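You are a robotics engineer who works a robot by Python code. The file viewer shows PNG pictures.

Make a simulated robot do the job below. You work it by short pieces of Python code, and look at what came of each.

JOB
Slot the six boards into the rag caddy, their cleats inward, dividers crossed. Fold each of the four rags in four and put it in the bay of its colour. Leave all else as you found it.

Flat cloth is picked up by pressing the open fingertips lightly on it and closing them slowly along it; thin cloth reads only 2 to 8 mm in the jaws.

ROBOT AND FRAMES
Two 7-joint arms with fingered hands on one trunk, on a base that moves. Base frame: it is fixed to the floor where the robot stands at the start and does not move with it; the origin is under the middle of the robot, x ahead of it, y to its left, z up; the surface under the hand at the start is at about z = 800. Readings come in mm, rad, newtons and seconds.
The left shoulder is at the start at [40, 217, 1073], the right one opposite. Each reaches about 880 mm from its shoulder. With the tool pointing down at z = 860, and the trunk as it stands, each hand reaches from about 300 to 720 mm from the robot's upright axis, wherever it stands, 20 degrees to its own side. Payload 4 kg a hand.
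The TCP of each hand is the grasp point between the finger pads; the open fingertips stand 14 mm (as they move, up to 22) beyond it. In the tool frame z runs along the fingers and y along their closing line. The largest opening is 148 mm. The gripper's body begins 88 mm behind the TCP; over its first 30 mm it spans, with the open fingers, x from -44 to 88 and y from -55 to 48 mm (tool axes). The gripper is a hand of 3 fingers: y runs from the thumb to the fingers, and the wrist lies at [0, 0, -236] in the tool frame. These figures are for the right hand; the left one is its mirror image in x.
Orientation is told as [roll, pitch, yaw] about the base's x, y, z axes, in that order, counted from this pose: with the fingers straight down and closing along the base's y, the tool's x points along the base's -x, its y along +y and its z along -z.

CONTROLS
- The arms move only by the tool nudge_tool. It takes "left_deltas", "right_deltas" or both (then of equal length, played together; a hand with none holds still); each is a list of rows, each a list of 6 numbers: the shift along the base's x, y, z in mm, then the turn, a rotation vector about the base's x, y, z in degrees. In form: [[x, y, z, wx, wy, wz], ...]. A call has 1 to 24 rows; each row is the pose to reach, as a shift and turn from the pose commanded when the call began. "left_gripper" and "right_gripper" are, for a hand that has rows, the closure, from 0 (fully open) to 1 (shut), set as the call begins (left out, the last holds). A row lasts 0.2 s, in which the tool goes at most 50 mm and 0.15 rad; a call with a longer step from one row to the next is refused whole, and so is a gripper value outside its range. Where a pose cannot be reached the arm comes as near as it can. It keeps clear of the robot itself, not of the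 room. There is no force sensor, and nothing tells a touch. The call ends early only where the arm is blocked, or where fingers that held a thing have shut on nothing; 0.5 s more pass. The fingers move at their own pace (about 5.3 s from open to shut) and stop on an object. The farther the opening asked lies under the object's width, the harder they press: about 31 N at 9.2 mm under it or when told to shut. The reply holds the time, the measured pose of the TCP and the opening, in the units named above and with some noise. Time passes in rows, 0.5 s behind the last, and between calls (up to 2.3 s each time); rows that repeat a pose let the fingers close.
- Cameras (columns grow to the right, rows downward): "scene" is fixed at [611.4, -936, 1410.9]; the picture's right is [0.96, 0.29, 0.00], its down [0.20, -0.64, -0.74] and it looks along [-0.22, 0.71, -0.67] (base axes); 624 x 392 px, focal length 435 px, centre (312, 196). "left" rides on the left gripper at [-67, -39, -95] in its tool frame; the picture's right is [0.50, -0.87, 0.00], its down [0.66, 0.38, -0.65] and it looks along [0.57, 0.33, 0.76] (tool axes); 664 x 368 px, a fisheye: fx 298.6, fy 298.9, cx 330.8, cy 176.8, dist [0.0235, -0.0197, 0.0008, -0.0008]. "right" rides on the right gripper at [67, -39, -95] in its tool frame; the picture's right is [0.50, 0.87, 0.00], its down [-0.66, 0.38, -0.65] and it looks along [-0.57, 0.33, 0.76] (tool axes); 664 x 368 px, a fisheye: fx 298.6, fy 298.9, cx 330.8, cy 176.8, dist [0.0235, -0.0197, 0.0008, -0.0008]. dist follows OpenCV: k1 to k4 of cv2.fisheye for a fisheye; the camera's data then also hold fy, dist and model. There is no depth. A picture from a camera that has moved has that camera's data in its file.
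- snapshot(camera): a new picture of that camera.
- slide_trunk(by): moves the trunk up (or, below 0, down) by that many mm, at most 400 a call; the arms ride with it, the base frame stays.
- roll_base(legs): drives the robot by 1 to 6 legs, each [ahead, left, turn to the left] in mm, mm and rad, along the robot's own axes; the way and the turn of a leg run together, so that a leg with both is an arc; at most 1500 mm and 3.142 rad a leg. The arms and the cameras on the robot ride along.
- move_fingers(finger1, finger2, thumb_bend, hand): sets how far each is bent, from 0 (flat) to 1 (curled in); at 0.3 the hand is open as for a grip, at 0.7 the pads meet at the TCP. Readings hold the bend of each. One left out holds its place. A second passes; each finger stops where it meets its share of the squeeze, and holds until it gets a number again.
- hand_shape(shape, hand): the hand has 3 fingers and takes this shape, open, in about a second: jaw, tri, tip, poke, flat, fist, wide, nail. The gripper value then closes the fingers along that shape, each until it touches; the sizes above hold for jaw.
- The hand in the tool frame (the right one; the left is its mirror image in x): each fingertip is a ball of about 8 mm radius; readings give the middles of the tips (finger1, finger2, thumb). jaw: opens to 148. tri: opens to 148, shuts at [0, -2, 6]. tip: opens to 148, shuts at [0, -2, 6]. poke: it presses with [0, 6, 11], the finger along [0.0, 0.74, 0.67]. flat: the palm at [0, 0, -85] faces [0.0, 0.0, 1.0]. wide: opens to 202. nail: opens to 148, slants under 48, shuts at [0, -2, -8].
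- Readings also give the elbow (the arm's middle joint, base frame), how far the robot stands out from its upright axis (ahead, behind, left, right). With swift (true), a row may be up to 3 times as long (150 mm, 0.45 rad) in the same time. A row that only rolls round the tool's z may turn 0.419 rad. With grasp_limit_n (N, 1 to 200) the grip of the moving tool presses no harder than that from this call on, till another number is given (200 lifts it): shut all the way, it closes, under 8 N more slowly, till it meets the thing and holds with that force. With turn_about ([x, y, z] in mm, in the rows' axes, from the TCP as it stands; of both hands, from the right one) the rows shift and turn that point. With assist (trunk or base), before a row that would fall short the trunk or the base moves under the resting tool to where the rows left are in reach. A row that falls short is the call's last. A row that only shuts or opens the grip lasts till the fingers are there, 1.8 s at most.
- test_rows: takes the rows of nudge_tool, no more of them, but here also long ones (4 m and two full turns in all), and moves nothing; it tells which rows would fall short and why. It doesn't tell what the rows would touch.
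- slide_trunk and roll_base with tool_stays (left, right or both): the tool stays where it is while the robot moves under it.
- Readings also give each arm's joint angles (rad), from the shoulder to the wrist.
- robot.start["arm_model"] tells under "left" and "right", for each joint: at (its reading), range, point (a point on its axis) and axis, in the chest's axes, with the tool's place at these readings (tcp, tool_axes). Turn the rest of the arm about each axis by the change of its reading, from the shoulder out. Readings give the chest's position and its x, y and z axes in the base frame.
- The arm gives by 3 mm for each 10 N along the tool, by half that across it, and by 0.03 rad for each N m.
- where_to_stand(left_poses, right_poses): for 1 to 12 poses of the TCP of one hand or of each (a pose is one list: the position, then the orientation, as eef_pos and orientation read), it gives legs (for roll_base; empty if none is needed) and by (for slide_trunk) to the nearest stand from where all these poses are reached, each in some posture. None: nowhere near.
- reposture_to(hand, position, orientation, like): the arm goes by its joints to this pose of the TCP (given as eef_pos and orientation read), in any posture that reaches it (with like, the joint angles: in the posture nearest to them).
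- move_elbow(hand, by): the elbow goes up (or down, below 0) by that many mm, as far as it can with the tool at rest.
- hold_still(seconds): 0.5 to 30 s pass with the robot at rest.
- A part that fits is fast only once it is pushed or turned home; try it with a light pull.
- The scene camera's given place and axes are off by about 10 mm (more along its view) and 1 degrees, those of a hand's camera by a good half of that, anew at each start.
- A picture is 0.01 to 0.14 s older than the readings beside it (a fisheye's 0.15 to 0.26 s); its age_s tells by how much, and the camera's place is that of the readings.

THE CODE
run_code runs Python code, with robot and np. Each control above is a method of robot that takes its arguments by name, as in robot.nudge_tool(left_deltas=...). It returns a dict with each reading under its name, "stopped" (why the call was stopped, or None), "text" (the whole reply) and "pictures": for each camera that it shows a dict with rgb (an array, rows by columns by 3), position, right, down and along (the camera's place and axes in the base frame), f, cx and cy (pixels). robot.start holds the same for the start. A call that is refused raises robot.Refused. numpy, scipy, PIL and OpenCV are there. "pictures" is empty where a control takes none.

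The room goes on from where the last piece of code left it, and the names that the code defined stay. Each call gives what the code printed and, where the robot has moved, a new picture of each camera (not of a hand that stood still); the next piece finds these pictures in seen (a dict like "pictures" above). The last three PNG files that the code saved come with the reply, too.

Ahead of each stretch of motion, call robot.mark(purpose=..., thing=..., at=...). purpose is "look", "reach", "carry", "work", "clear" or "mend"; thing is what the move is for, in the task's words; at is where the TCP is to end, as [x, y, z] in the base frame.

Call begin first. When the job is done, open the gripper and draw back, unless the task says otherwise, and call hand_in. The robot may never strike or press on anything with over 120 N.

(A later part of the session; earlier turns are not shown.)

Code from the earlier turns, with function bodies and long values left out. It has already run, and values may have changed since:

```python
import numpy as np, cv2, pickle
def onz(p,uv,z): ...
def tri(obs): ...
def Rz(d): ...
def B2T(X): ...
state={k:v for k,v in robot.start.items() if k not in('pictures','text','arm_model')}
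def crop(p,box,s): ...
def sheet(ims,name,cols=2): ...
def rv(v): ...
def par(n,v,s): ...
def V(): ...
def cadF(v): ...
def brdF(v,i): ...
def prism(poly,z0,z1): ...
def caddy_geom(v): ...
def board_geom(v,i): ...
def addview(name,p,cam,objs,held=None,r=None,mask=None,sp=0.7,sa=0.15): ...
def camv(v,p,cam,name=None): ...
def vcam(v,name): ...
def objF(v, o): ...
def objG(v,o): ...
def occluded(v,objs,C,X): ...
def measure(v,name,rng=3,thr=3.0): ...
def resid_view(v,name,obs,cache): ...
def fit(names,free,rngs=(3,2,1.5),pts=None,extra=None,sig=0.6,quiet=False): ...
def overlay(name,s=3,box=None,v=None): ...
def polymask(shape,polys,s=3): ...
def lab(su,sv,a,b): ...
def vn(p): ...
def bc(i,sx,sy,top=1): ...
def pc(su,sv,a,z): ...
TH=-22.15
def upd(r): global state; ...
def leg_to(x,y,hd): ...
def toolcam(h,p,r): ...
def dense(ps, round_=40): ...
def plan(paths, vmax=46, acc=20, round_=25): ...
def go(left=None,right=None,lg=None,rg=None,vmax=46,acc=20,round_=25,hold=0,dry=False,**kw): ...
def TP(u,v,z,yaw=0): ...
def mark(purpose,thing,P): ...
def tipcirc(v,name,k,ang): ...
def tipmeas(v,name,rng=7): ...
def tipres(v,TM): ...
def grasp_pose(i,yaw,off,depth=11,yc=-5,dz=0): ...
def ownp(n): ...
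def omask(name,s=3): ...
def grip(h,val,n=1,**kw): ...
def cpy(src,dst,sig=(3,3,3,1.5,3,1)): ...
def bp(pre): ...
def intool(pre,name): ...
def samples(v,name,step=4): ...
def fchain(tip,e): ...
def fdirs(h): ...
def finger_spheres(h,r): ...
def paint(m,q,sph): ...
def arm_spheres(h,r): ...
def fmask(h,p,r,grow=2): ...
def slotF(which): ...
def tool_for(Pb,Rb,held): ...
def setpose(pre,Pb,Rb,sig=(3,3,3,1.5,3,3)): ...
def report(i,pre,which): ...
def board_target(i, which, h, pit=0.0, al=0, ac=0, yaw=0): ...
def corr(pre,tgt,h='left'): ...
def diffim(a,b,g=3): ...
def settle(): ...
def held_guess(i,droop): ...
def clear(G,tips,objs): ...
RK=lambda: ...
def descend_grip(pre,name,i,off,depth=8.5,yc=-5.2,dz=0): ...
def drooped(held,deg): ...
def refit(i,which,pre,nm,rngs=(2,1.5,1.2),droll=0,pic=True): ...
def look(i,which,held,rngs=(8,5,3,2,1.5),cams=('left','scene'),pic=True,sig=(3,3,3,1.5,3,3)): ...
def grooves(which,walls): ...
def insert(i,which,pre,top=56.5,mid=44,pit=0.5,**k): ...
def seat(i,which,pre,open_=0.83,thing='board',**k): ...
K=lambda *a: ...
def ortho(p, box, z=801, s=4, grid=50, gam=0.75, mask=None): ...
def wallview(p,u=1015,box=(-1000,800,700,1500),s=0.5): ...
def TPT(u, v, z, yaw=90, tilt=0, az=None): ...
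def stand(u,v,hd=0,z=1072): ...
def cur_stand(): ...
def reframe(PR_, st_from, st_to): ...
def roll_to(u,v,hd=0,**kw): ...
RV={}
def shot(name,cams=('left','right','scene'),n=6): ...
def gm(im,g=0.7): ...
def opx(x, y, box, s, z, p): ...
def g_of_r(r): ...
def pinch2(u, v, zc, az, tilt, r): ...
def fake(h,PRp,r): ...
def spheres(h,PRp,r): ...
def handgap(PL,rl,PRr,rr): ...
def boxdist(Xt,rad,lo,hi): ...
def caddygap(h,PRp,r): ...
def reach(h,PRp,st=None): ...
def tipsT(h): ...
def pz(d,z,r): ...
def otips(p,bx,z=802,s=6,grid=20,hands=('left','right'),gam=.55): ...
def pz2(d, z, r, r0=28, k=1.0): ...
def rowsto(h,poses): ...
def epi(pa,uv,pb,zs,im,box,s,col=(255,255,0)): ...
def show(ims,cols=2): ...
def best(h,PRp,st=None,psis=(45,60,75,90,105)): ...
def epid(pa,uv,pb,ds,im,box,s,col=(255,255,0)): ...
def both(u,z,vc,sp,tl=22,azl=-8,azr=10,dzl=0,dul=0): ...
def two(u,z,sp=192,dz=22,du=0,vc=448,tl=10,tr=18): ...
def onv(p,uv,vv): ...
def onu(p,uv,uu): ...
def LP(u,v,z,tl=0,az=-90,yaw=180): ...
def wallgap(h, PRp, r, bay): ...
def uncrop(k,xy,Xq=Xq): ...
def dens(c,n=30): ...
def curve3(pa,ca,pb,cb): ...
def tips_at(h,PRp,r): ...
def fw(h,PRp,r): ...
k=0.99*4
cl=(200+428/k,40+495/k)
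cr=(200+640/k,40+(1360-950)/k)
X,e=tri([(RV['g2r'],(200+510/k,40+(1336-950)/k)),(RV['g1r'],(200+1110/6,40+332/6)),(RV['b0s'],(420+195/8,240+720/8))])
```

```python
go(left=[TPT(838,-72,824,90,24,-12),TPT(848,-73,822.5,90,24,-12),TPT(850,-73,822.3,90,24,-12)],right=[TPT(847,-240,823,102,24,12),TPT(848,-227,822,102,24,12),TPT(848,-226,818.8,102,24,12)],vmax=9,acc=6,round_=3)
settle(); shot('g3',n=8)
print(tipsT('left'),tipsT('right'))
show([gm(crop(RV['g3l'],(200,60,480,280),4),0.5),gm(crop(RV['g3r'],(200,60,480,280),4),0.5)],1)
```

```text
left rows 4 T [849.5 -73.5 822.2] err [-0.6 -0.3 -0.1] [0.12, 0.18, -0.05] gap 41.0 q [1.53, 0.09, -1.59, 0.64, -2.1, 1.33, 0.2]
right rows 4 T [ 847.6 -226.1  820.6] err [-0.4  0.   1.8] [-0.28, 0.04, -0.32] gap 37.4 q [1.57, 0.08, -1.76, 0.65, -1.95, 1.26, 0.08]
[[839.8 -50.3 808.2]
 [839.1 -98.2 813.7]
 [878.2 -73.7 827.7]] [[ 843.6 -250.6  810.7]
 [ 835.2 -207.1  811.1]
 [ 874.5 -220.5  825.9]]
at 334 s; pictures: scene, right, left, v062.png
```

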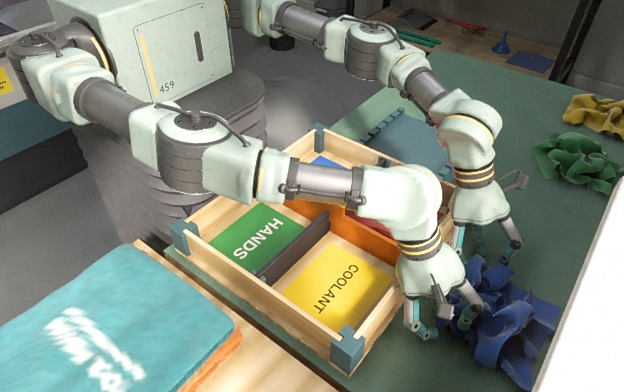

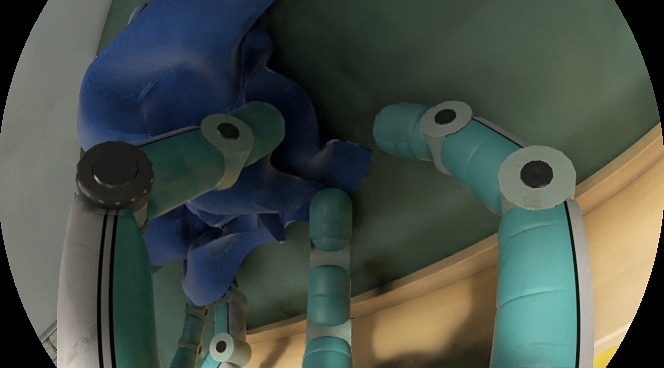

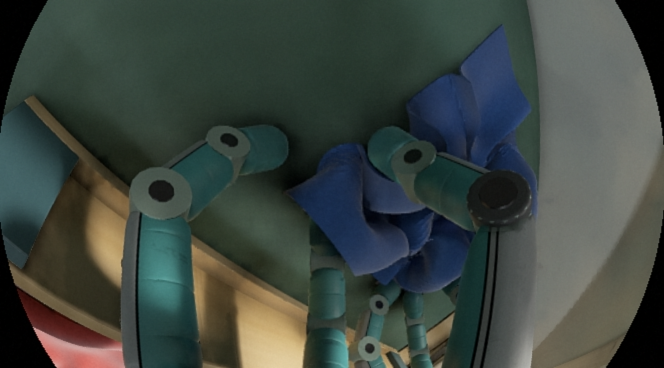

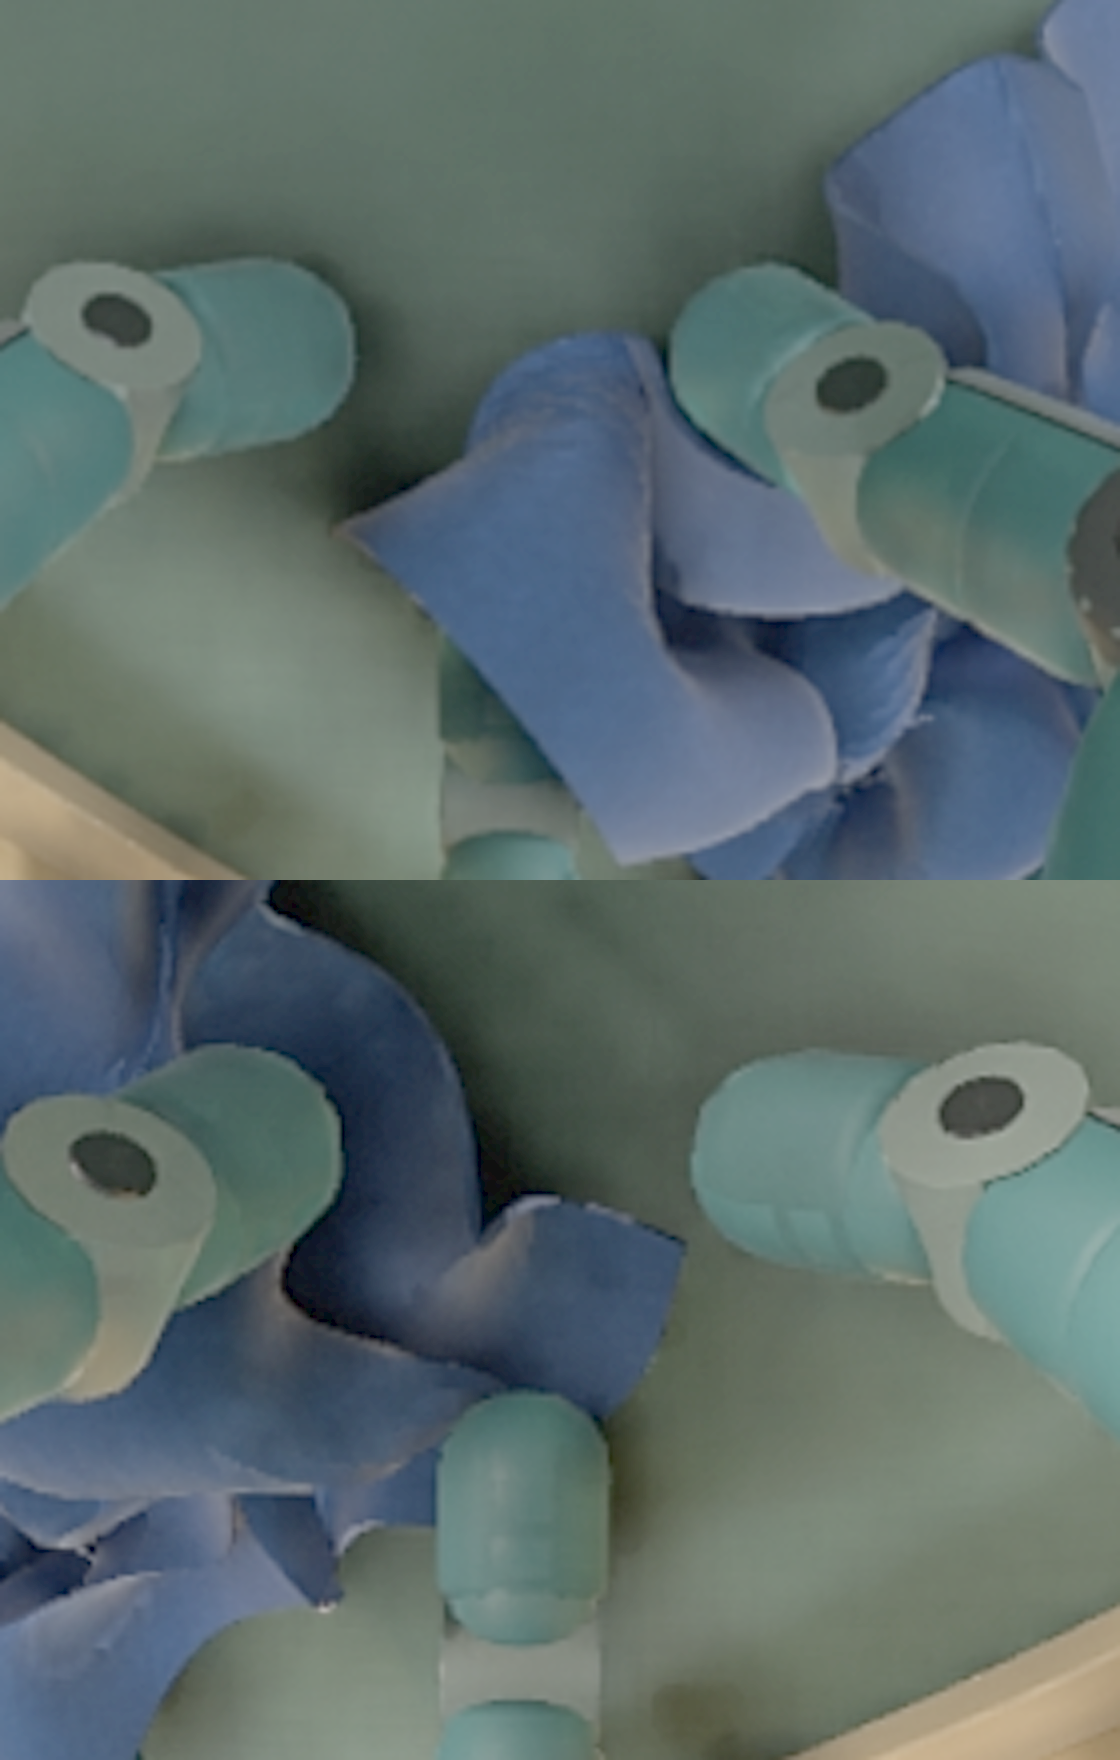

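```python
uax=Rz(TH)@np.array([1.,0,0])
Lr=[[0,0,0,0,0,0]]*9
Rw=[[0,0,-z_]+(uax*a).tolist() for z_,a in zip([0,0,0.5,1,1.6,2.2,2.6,2.8,2.8],[3,4,4,4,4,4,4,4,4])]
r=upd(robot.nudge_tool(left_deltas=Lr,right_deltas=Rw,left_gripper=1.0,right_gripper=1.0))
print(r['stopped'],state['left_finger_gap'],state['right_finger_gap'],tipsT('left'),tipsT('right'))
shot('g4',n=8)
show([gm(crop(RV['g4l'],(200,60,480,280),4),0.5),gm(crop(RV['g4r'],(200,60,480,280),4),0.5)],1)
```

```text
None 0.0 0.0 [[850.9 -68.3 812.8]
 [847.8 -82.  813.3]
 [857.8 -73.5 817.7]] [[ 844.7 -225.5  810.8]
 [ 848.7 -218.3  811.8]
 [ 855.6 -223.4  813.7]]
at 337 s; pictures: scene, right, left, v063.png
```

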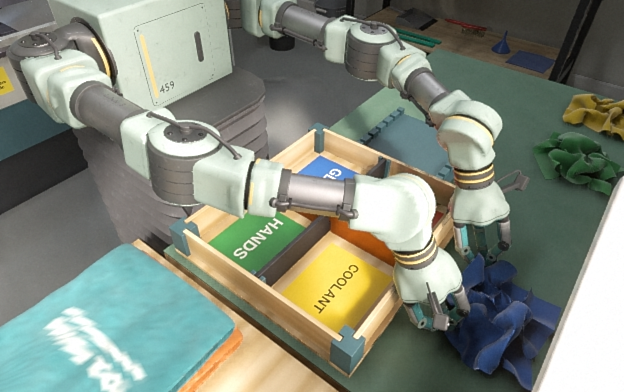

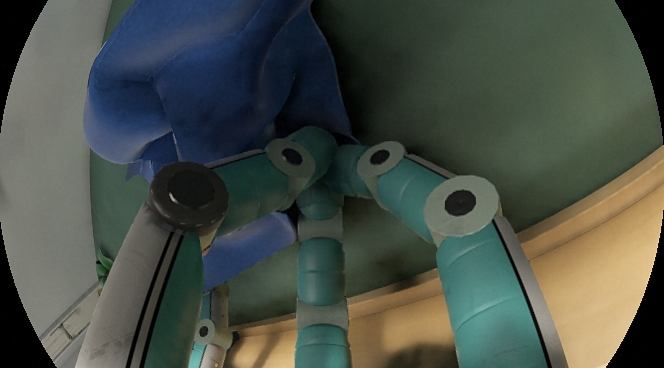

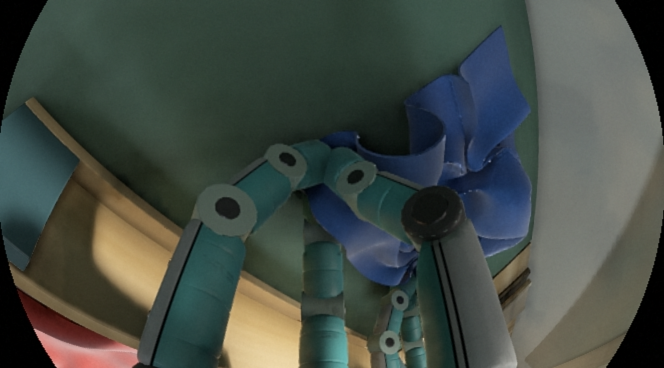

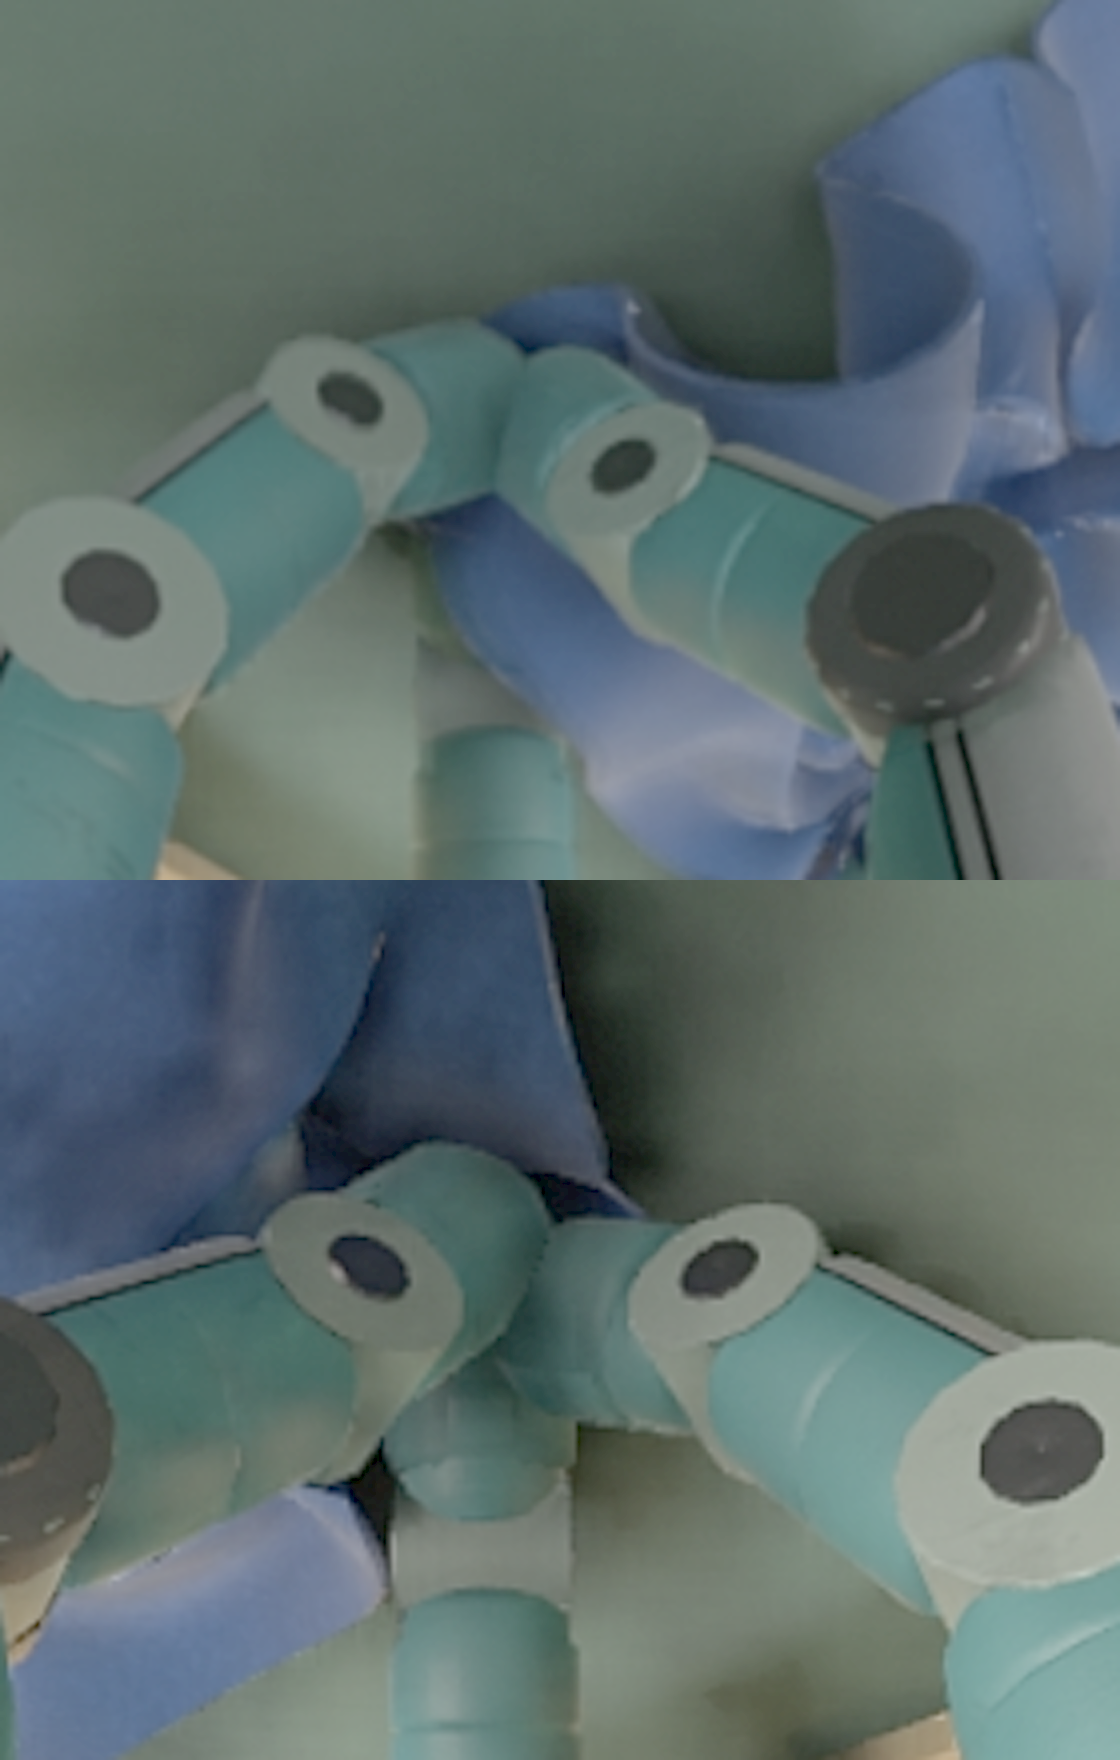

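```python
mark('carry','blue rag',TPT(845,-73,868)[0])
rows=[[0,0,z_,0,0,0] for z_ in (6,15,26,37,45)]
r=upd(robot.nudge_tool(left_deltas=rows,right_deltas=rows)); print(r['stopped'])
shot('g5',n=8)
print(state['left_finger_gap'],state['right_finger_gap'],tipsT('left'),tipsT('right'))
show([gm(crop(RV['g5l'],(180,30,500,300),3),0.5),gm(crop(RV['g5r'],(140,30,460,300),3),0.5)],1)
show([gm(crop(RV['g5s'],(400,220,570,392),6),0.6)],1)
```

```text
None
0.0 0.0 [[853.1 -67.6 859.4]
 [847.9 -81.3 856.9]
 [858.6 -73.3 863.5]] [[ 844.5 -228.   855.3]
 [ 848.8 -218.5  855.3]
 [ 856.3 -223.2  858.6]]
at 339 s; pictures: scene, right, left, v064.png, v065.png
```

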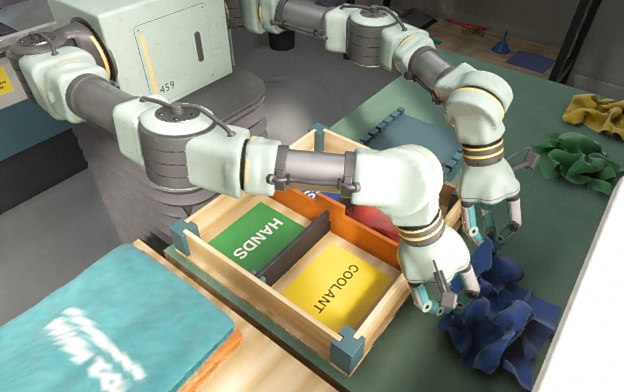

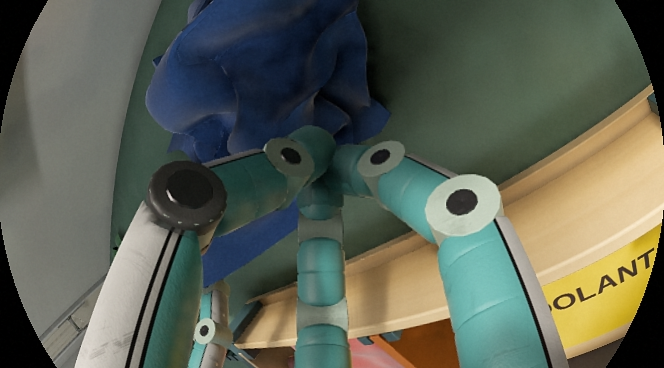

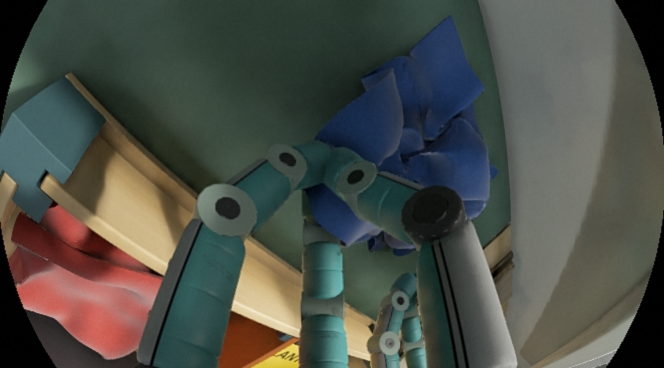

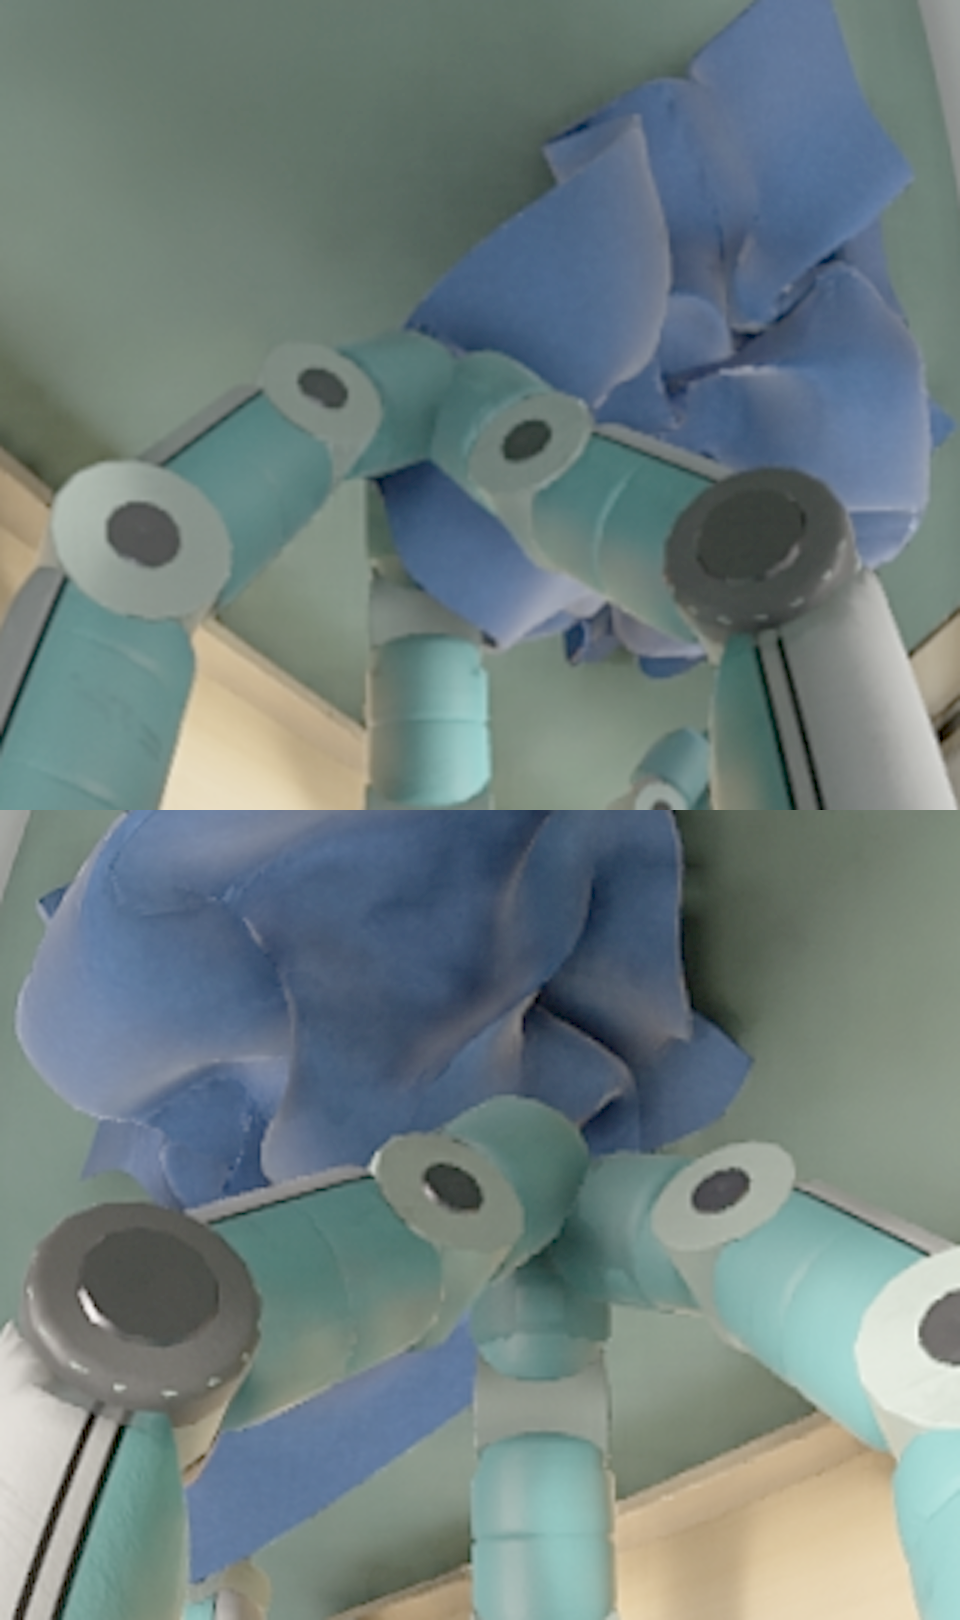

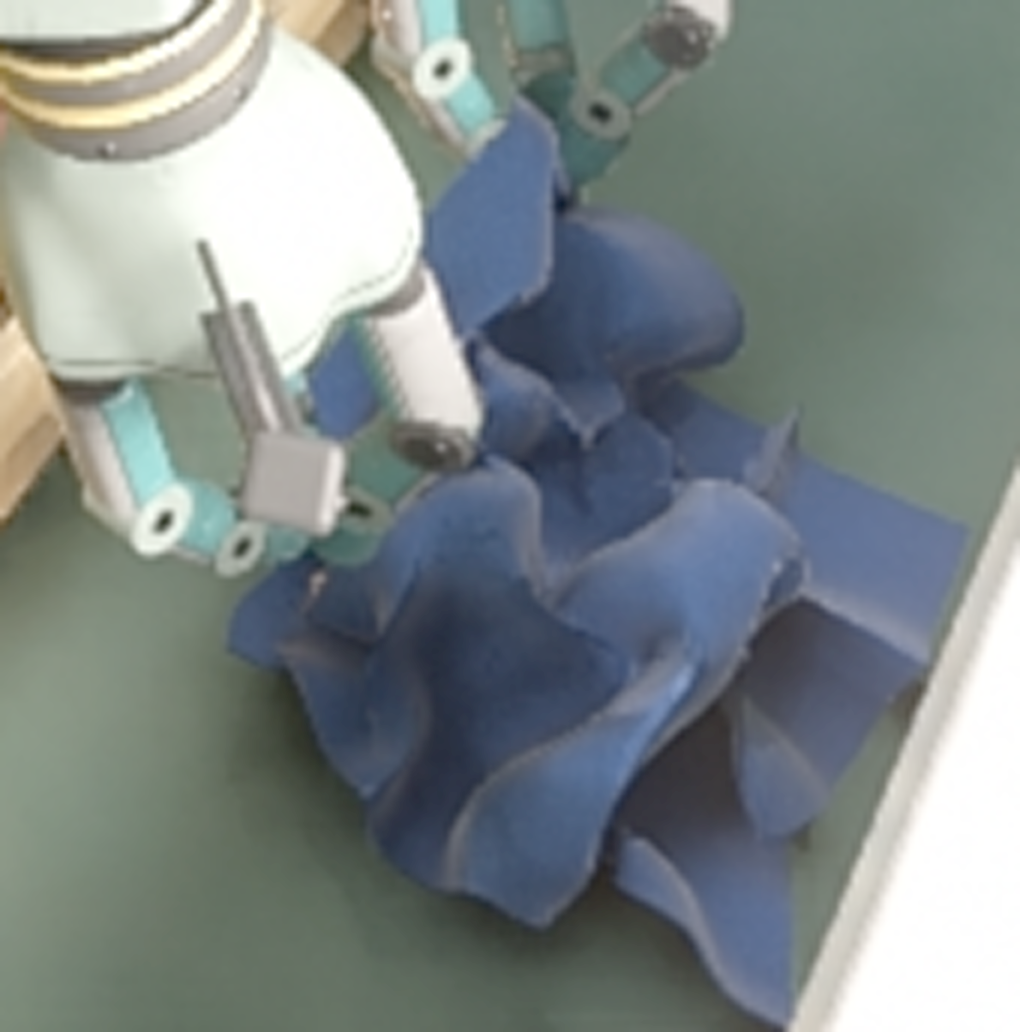

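```python
mark('reach','blue rag',TPT(848,-226,822)[0])
t=go(left=[TPT(848,-62,955,88,28,-12)],right=[TPT(842,-240,858,102,24,12)],dry=True)
go(left=[TPT(848,-62,955,88,28,-12)],right=[TPT(842,-240,858,102,24,12)],rg=g_of_r(28),vmax=20,acc=8,hold=1)
settle(); shot('g6',n=8)
print(state['left_finger_gap'],state['right_finger_gap'],tipsT('left'),tipsT('right'))
show([gm(crop(RV['g6l'],(180,30,500,300),3),0.5),gm(crop(RV['g6r'],(140,30,460,300),3),0.5)],1)
show([gm(crop(RV['g6s'],(400,180,580,392),6),0.6)],1)
```

```text
4 rows; every row is in reach
left fingertips at the last pose, as now bent (base frame): [[767.0, -372.0, 947.0], [756.0, -383.0, 944.0], [768.0, -380.0, 952.0]]
right fingertips at the last pose, as now bent (base frame): [[685.0, -540.0, 853.0], [693.0, -533.0, 853.0], [698.0, -541.0, 856.0]]
left rows 8 T [846.8 -62.  955.5] err [-1.1  0.4  0.5] [-0.29, -0.03, 0.23] gap 0.0 q [1.74, 0.19, -1.6, 0.82, -2.08, 1.47, 0.2]
right rows 8 T [ 841.7 -239.7  858. ] err [-0.2  0.3  0. ] [-0.0, -0.01, -0.27] gap 41.0 q [1.65, 0.15, -1.76, 0.78, -1.94, 1.31, 0.09]
0.0 41.0 [[849.6 -56.4 947.5]
 [844.2 -70.1 944.6]
 [854.6 -62.3 952. ]] [[ 836.3 -265.9  847.2]
 [ 826.5 -217.   846.7]
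 [ 868.6 -234.2  863.6]]
at 341 s; pictures: scene, right, left, v066.png, v067.png
```

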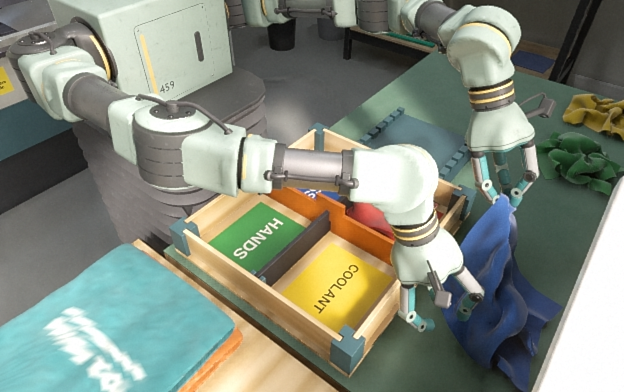

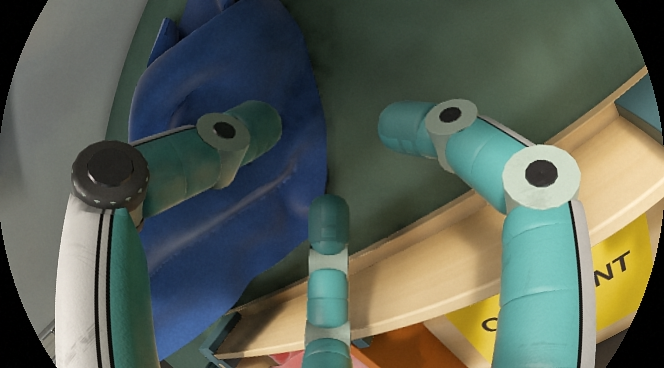

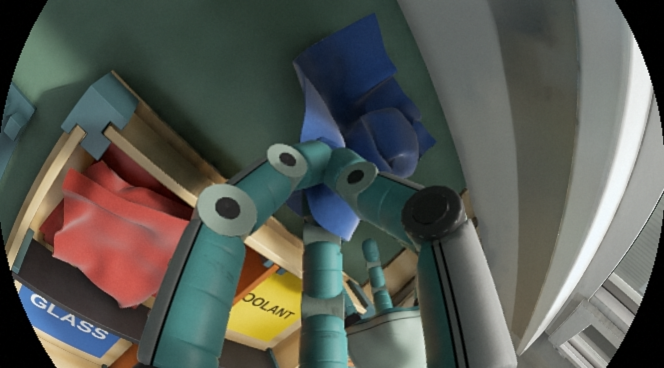

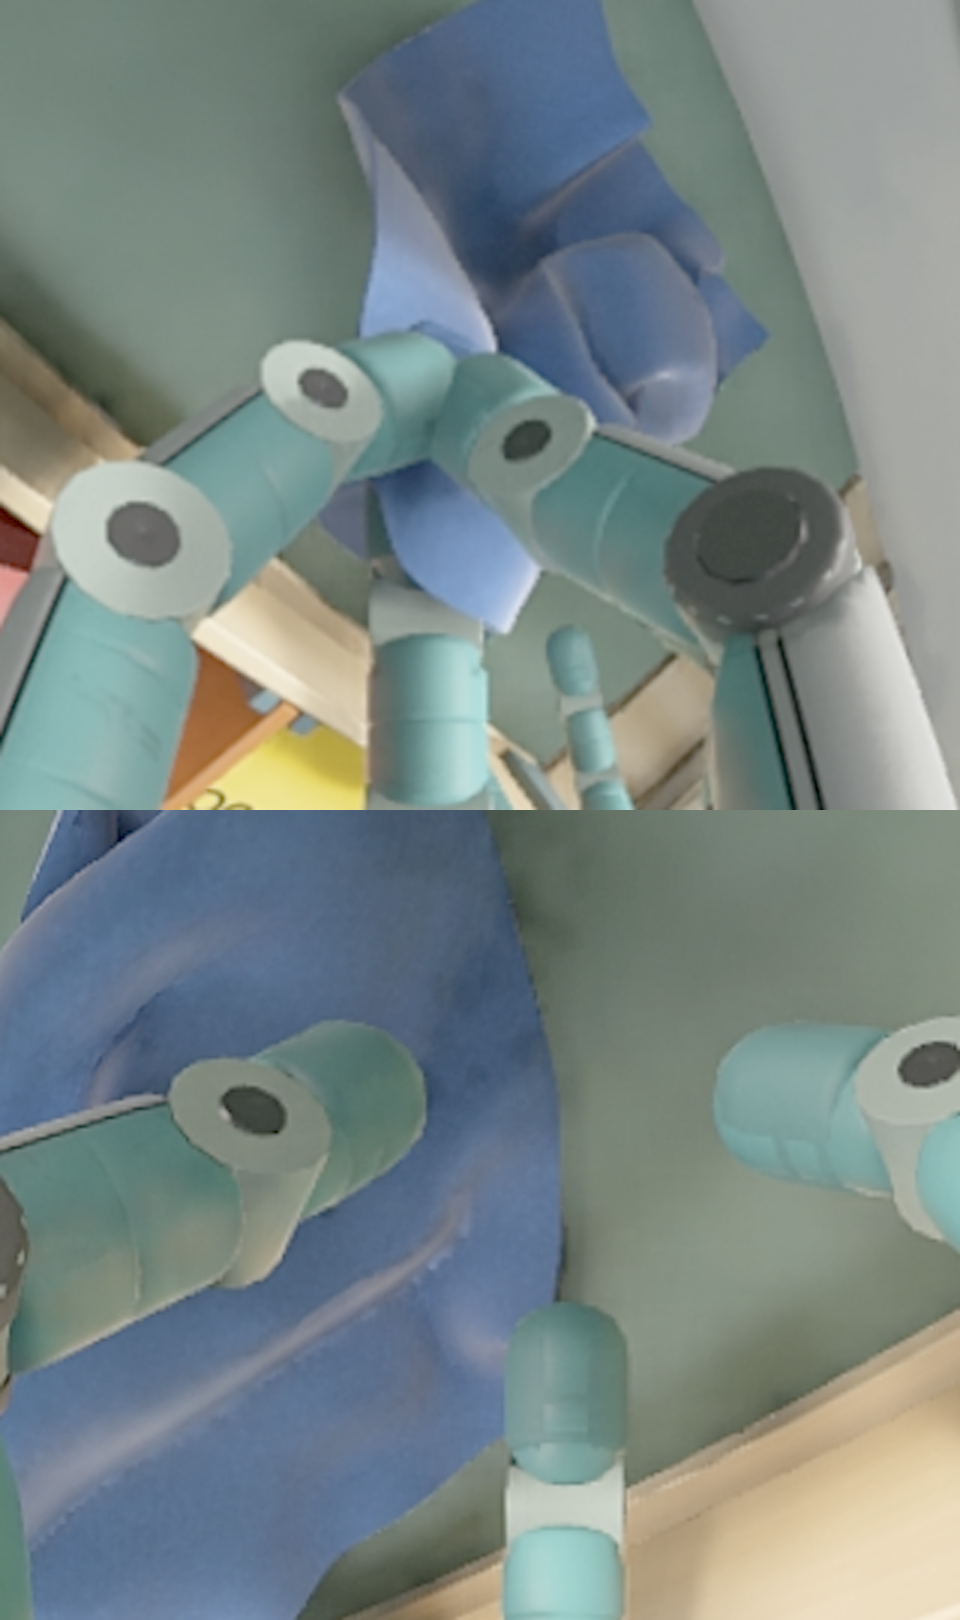

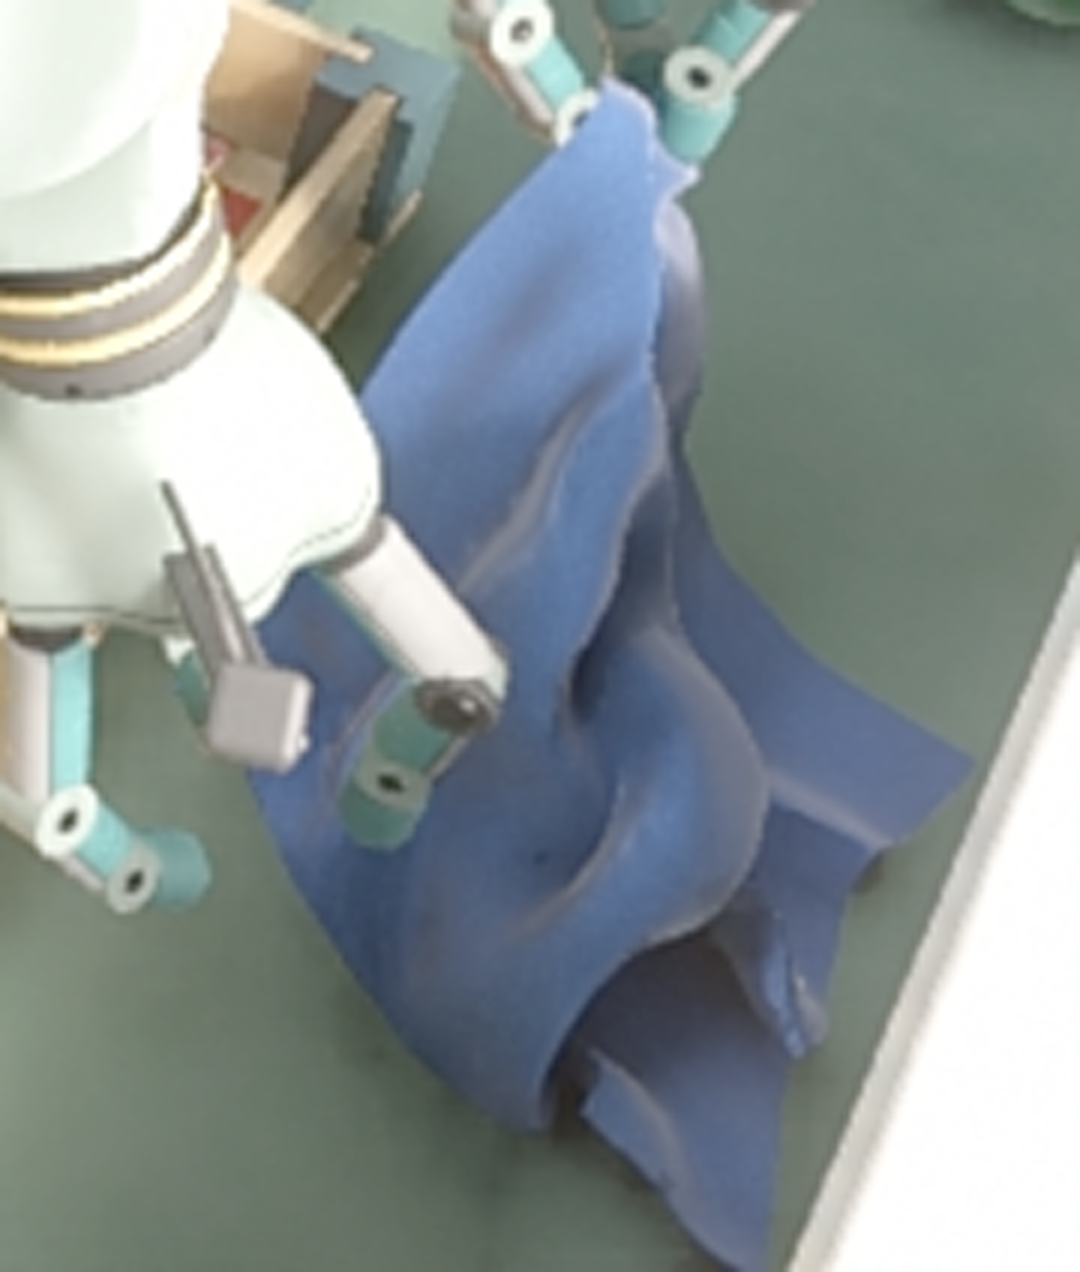

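```python
show([otips(RV['g6r'],(780,960,-280,-60),z=803,s=5,gam=.5),otips(RV['g6s'],(780,960,-280,-60),z=803,s=5,gam=.6)],1)
show([gm(crop(RV['g6r'],(190,120,400,368),5),0.5)],1)
show([gm(crop(RV['g6l'],(260,120,400,300),7),0.6)],1)
```

```text
at 341 s; pictures: v068.png, v069.png, v070.png
```

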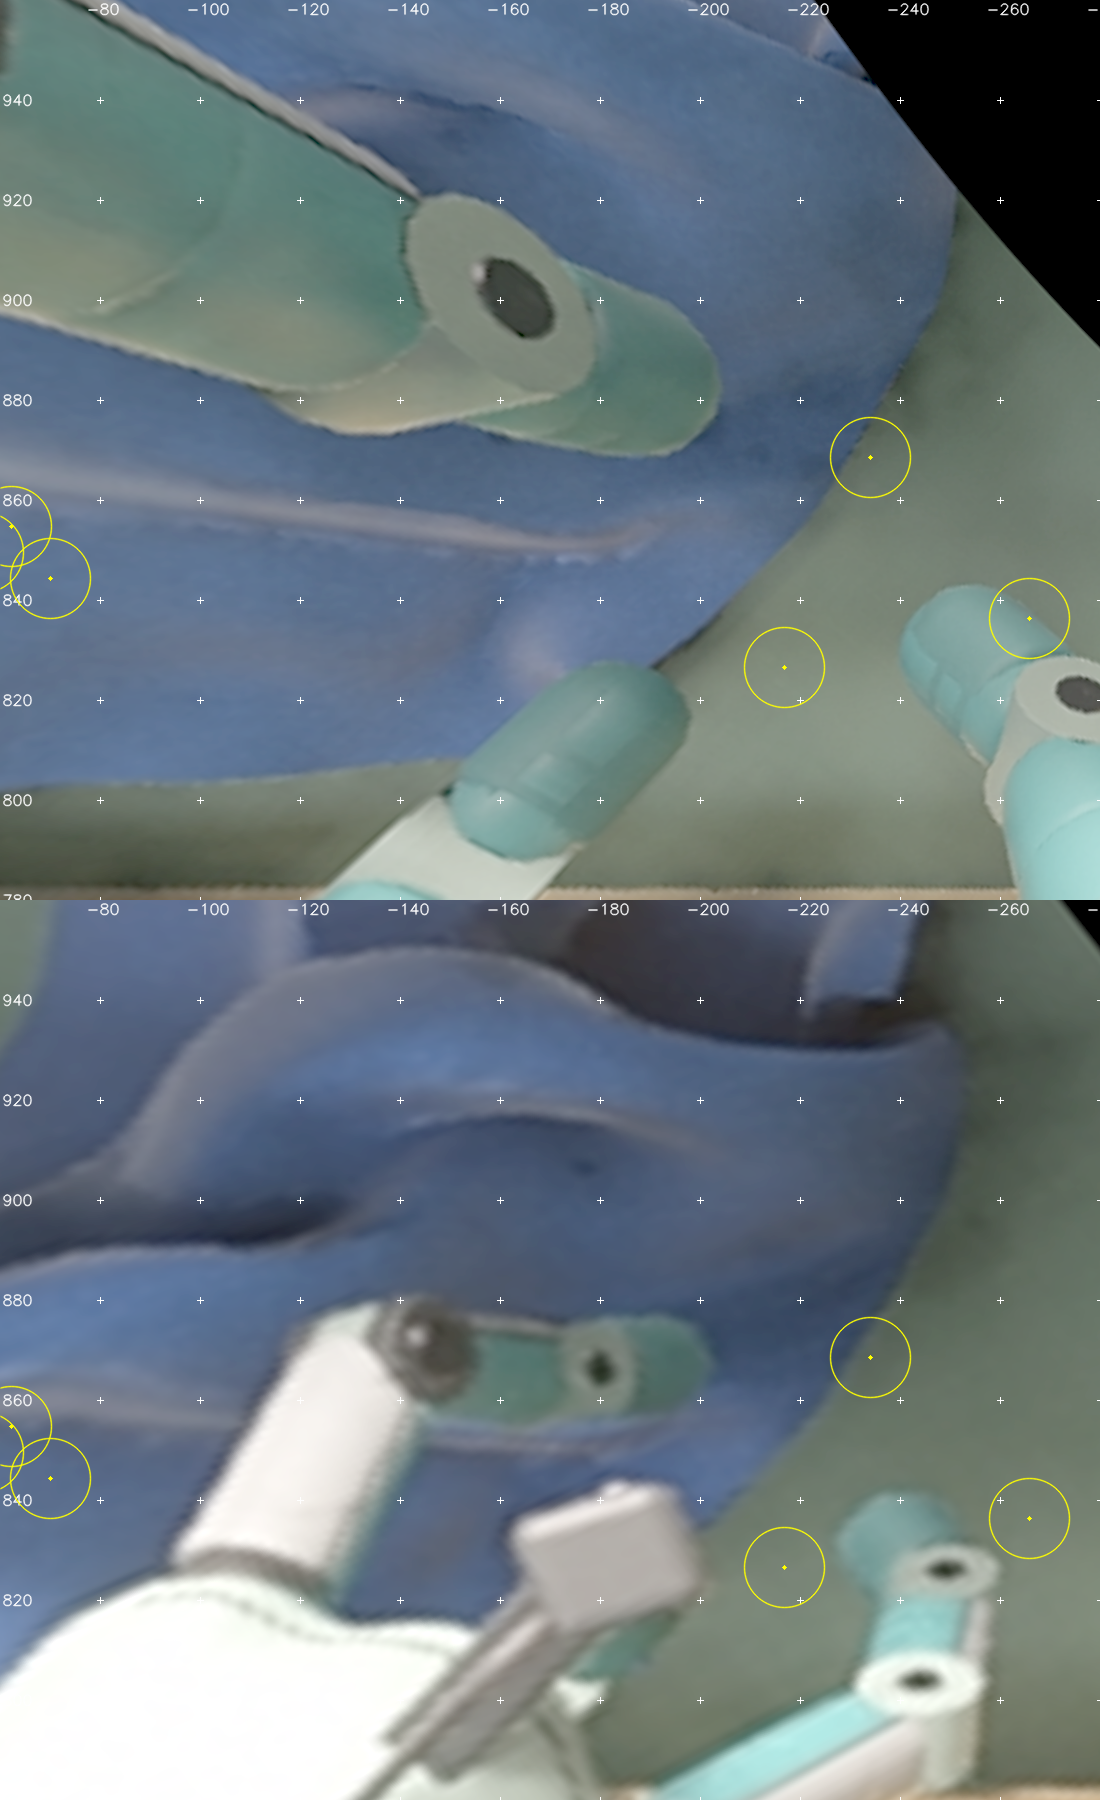

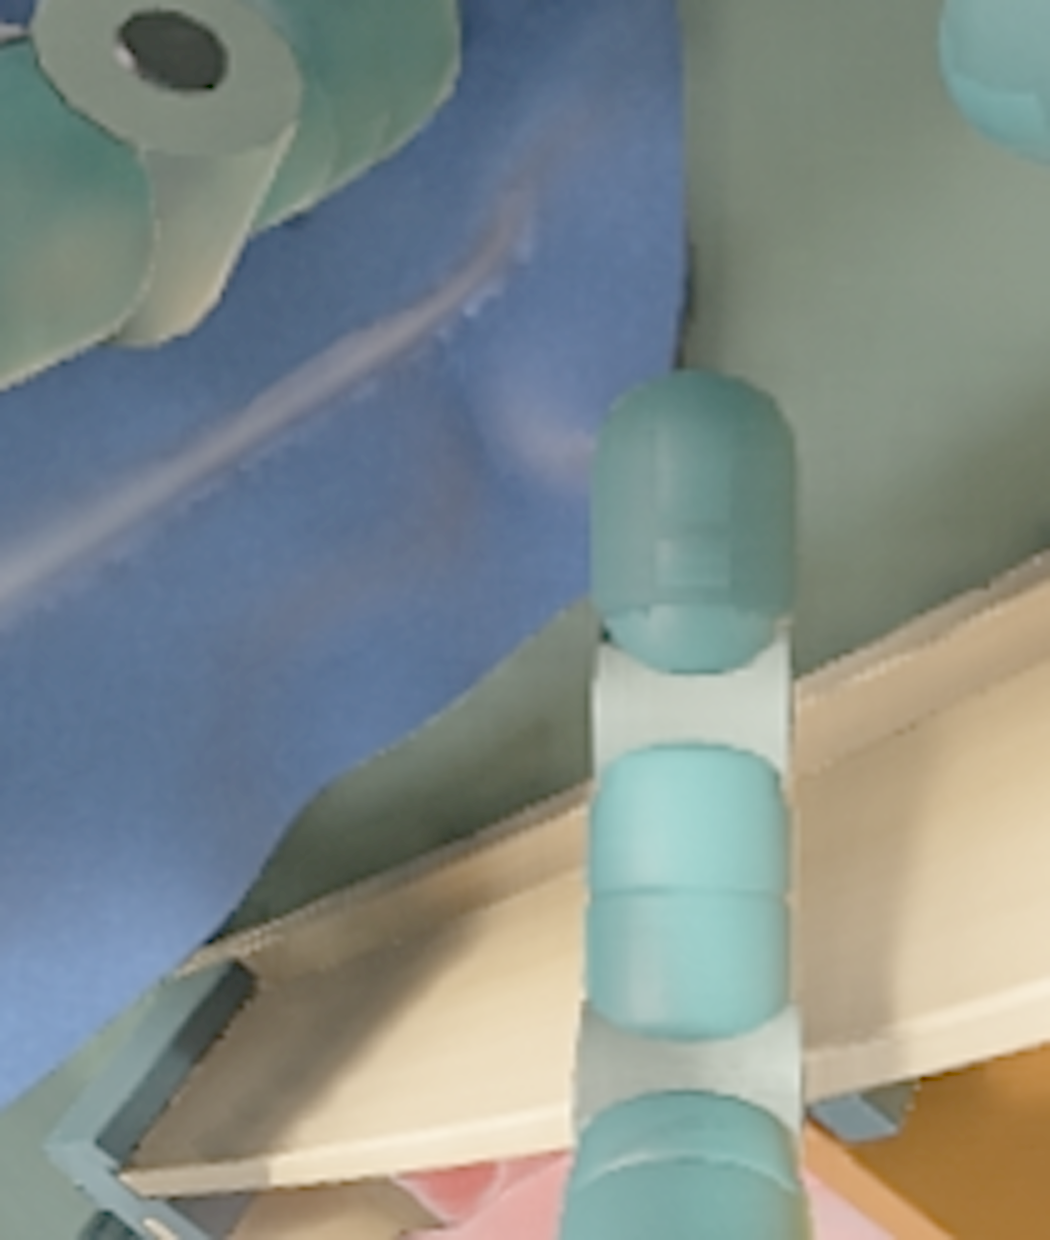

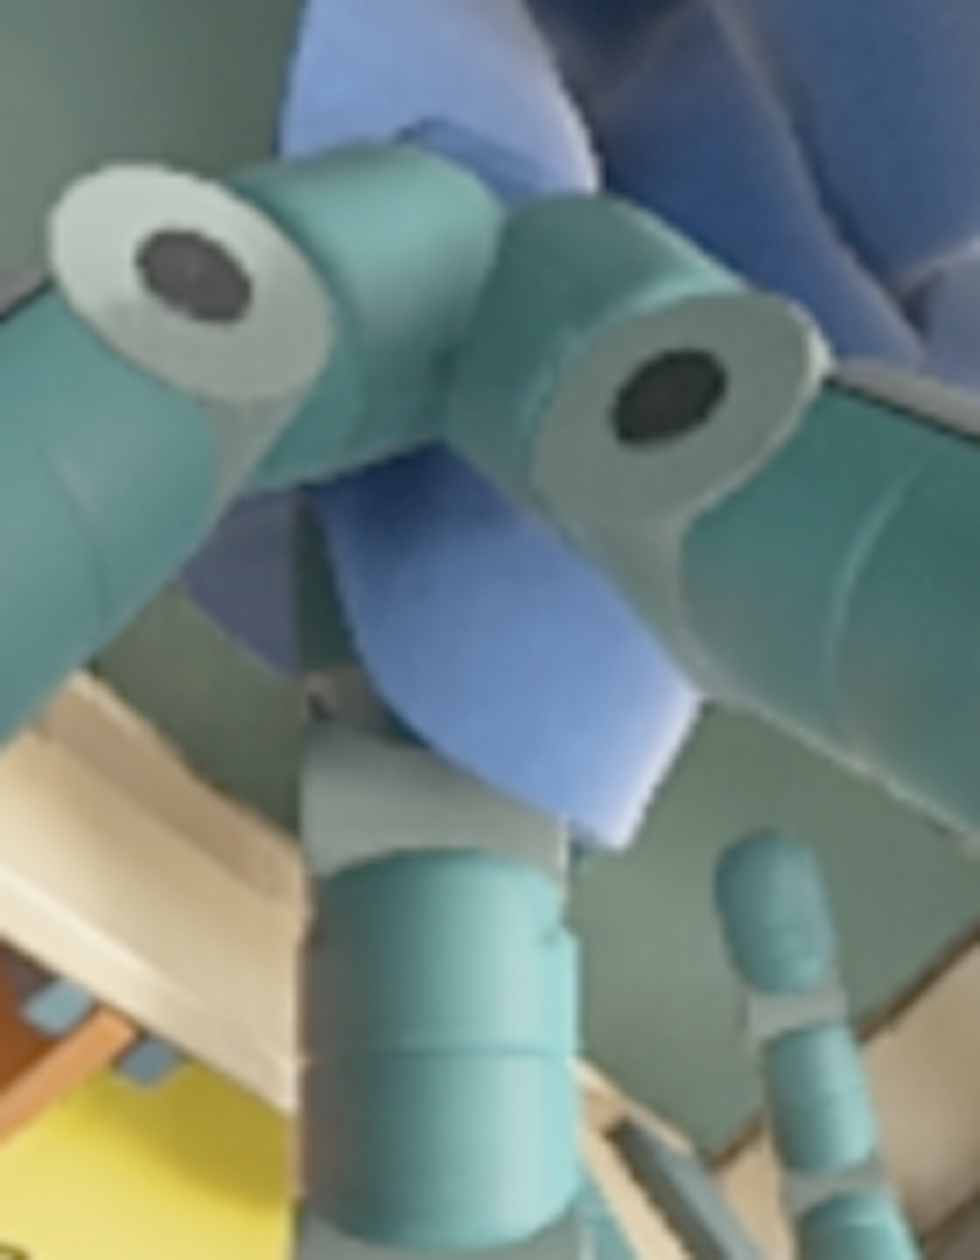

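```python
print([ (np.round(j['range'],2).tolist()) for j in robot.start['arm_model']['right']['joints']] if 'joints' in robot.start['arm_model']['right'] else robot.start['arm_model']['right'].keys())
Lw=[TPT(838,-62,1060,86,40,-10),TPT(775,-62,1190,86,55,-10),TPT(680,-62,1240,86,58,-10)]
for P in Lw: print(round(reach('left',P)),best('left',P))
Rw=[TPT(790,-255,930,102,28,20),TPT(700,-250,990,100,42,45),TPT(640,-225,1010,100,52,55)]
for P in Rw: print(round(reach('right',P)),best('right',P))
t=go(left=Lw,right=Rw,dry=True)
```

```text
dict_keys(['at', 'range', 'point', 'axis', 'slides', 'tcp', 'tool_axes'])
588 (np.float64(0.67), 75, [1.96, 0.27, -1.79, 1.05, -1.96, 1.29, 0.41])
525 (np.float64(0.72), 75, [2.18, 0.43, -1.75, 1.45, -2.14, 1.3, 0.7])
465 (np.float64(0.62), 75, [2.34, 0.52, -1.68, 1.74, -2.19, 1.48, 0.82])
559 (np.float64(0.73), 75, [1.82, 0.38, -1.83, 1.25, -1.89, 1.25, 0.34])
462 (np.float64(0.76), 90, [1.77, 0.72, -1.56, 1.75, -1.92, 1.14, 0.62])
406 (np.float64(0.52), 75, [2.05, 0.8, -1.95, 1.99, -1.67, 0.61, 0.93])
10 rows; every row is in reach
left fingertips at the last pose, as now bent (base frame): [[615.0, -311.0, 1234.0], [606.0, -323.0, 1230.0], [614.0, -318.0, 1241.0]]
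right fingertips at the last pose, as now bent (base frame): [[503.0, -463.0, 985.0], [502.0, -421.0, 1013.0], [533.0, -457.0, 1022.0]]
at 341 s; pictures: scene
```

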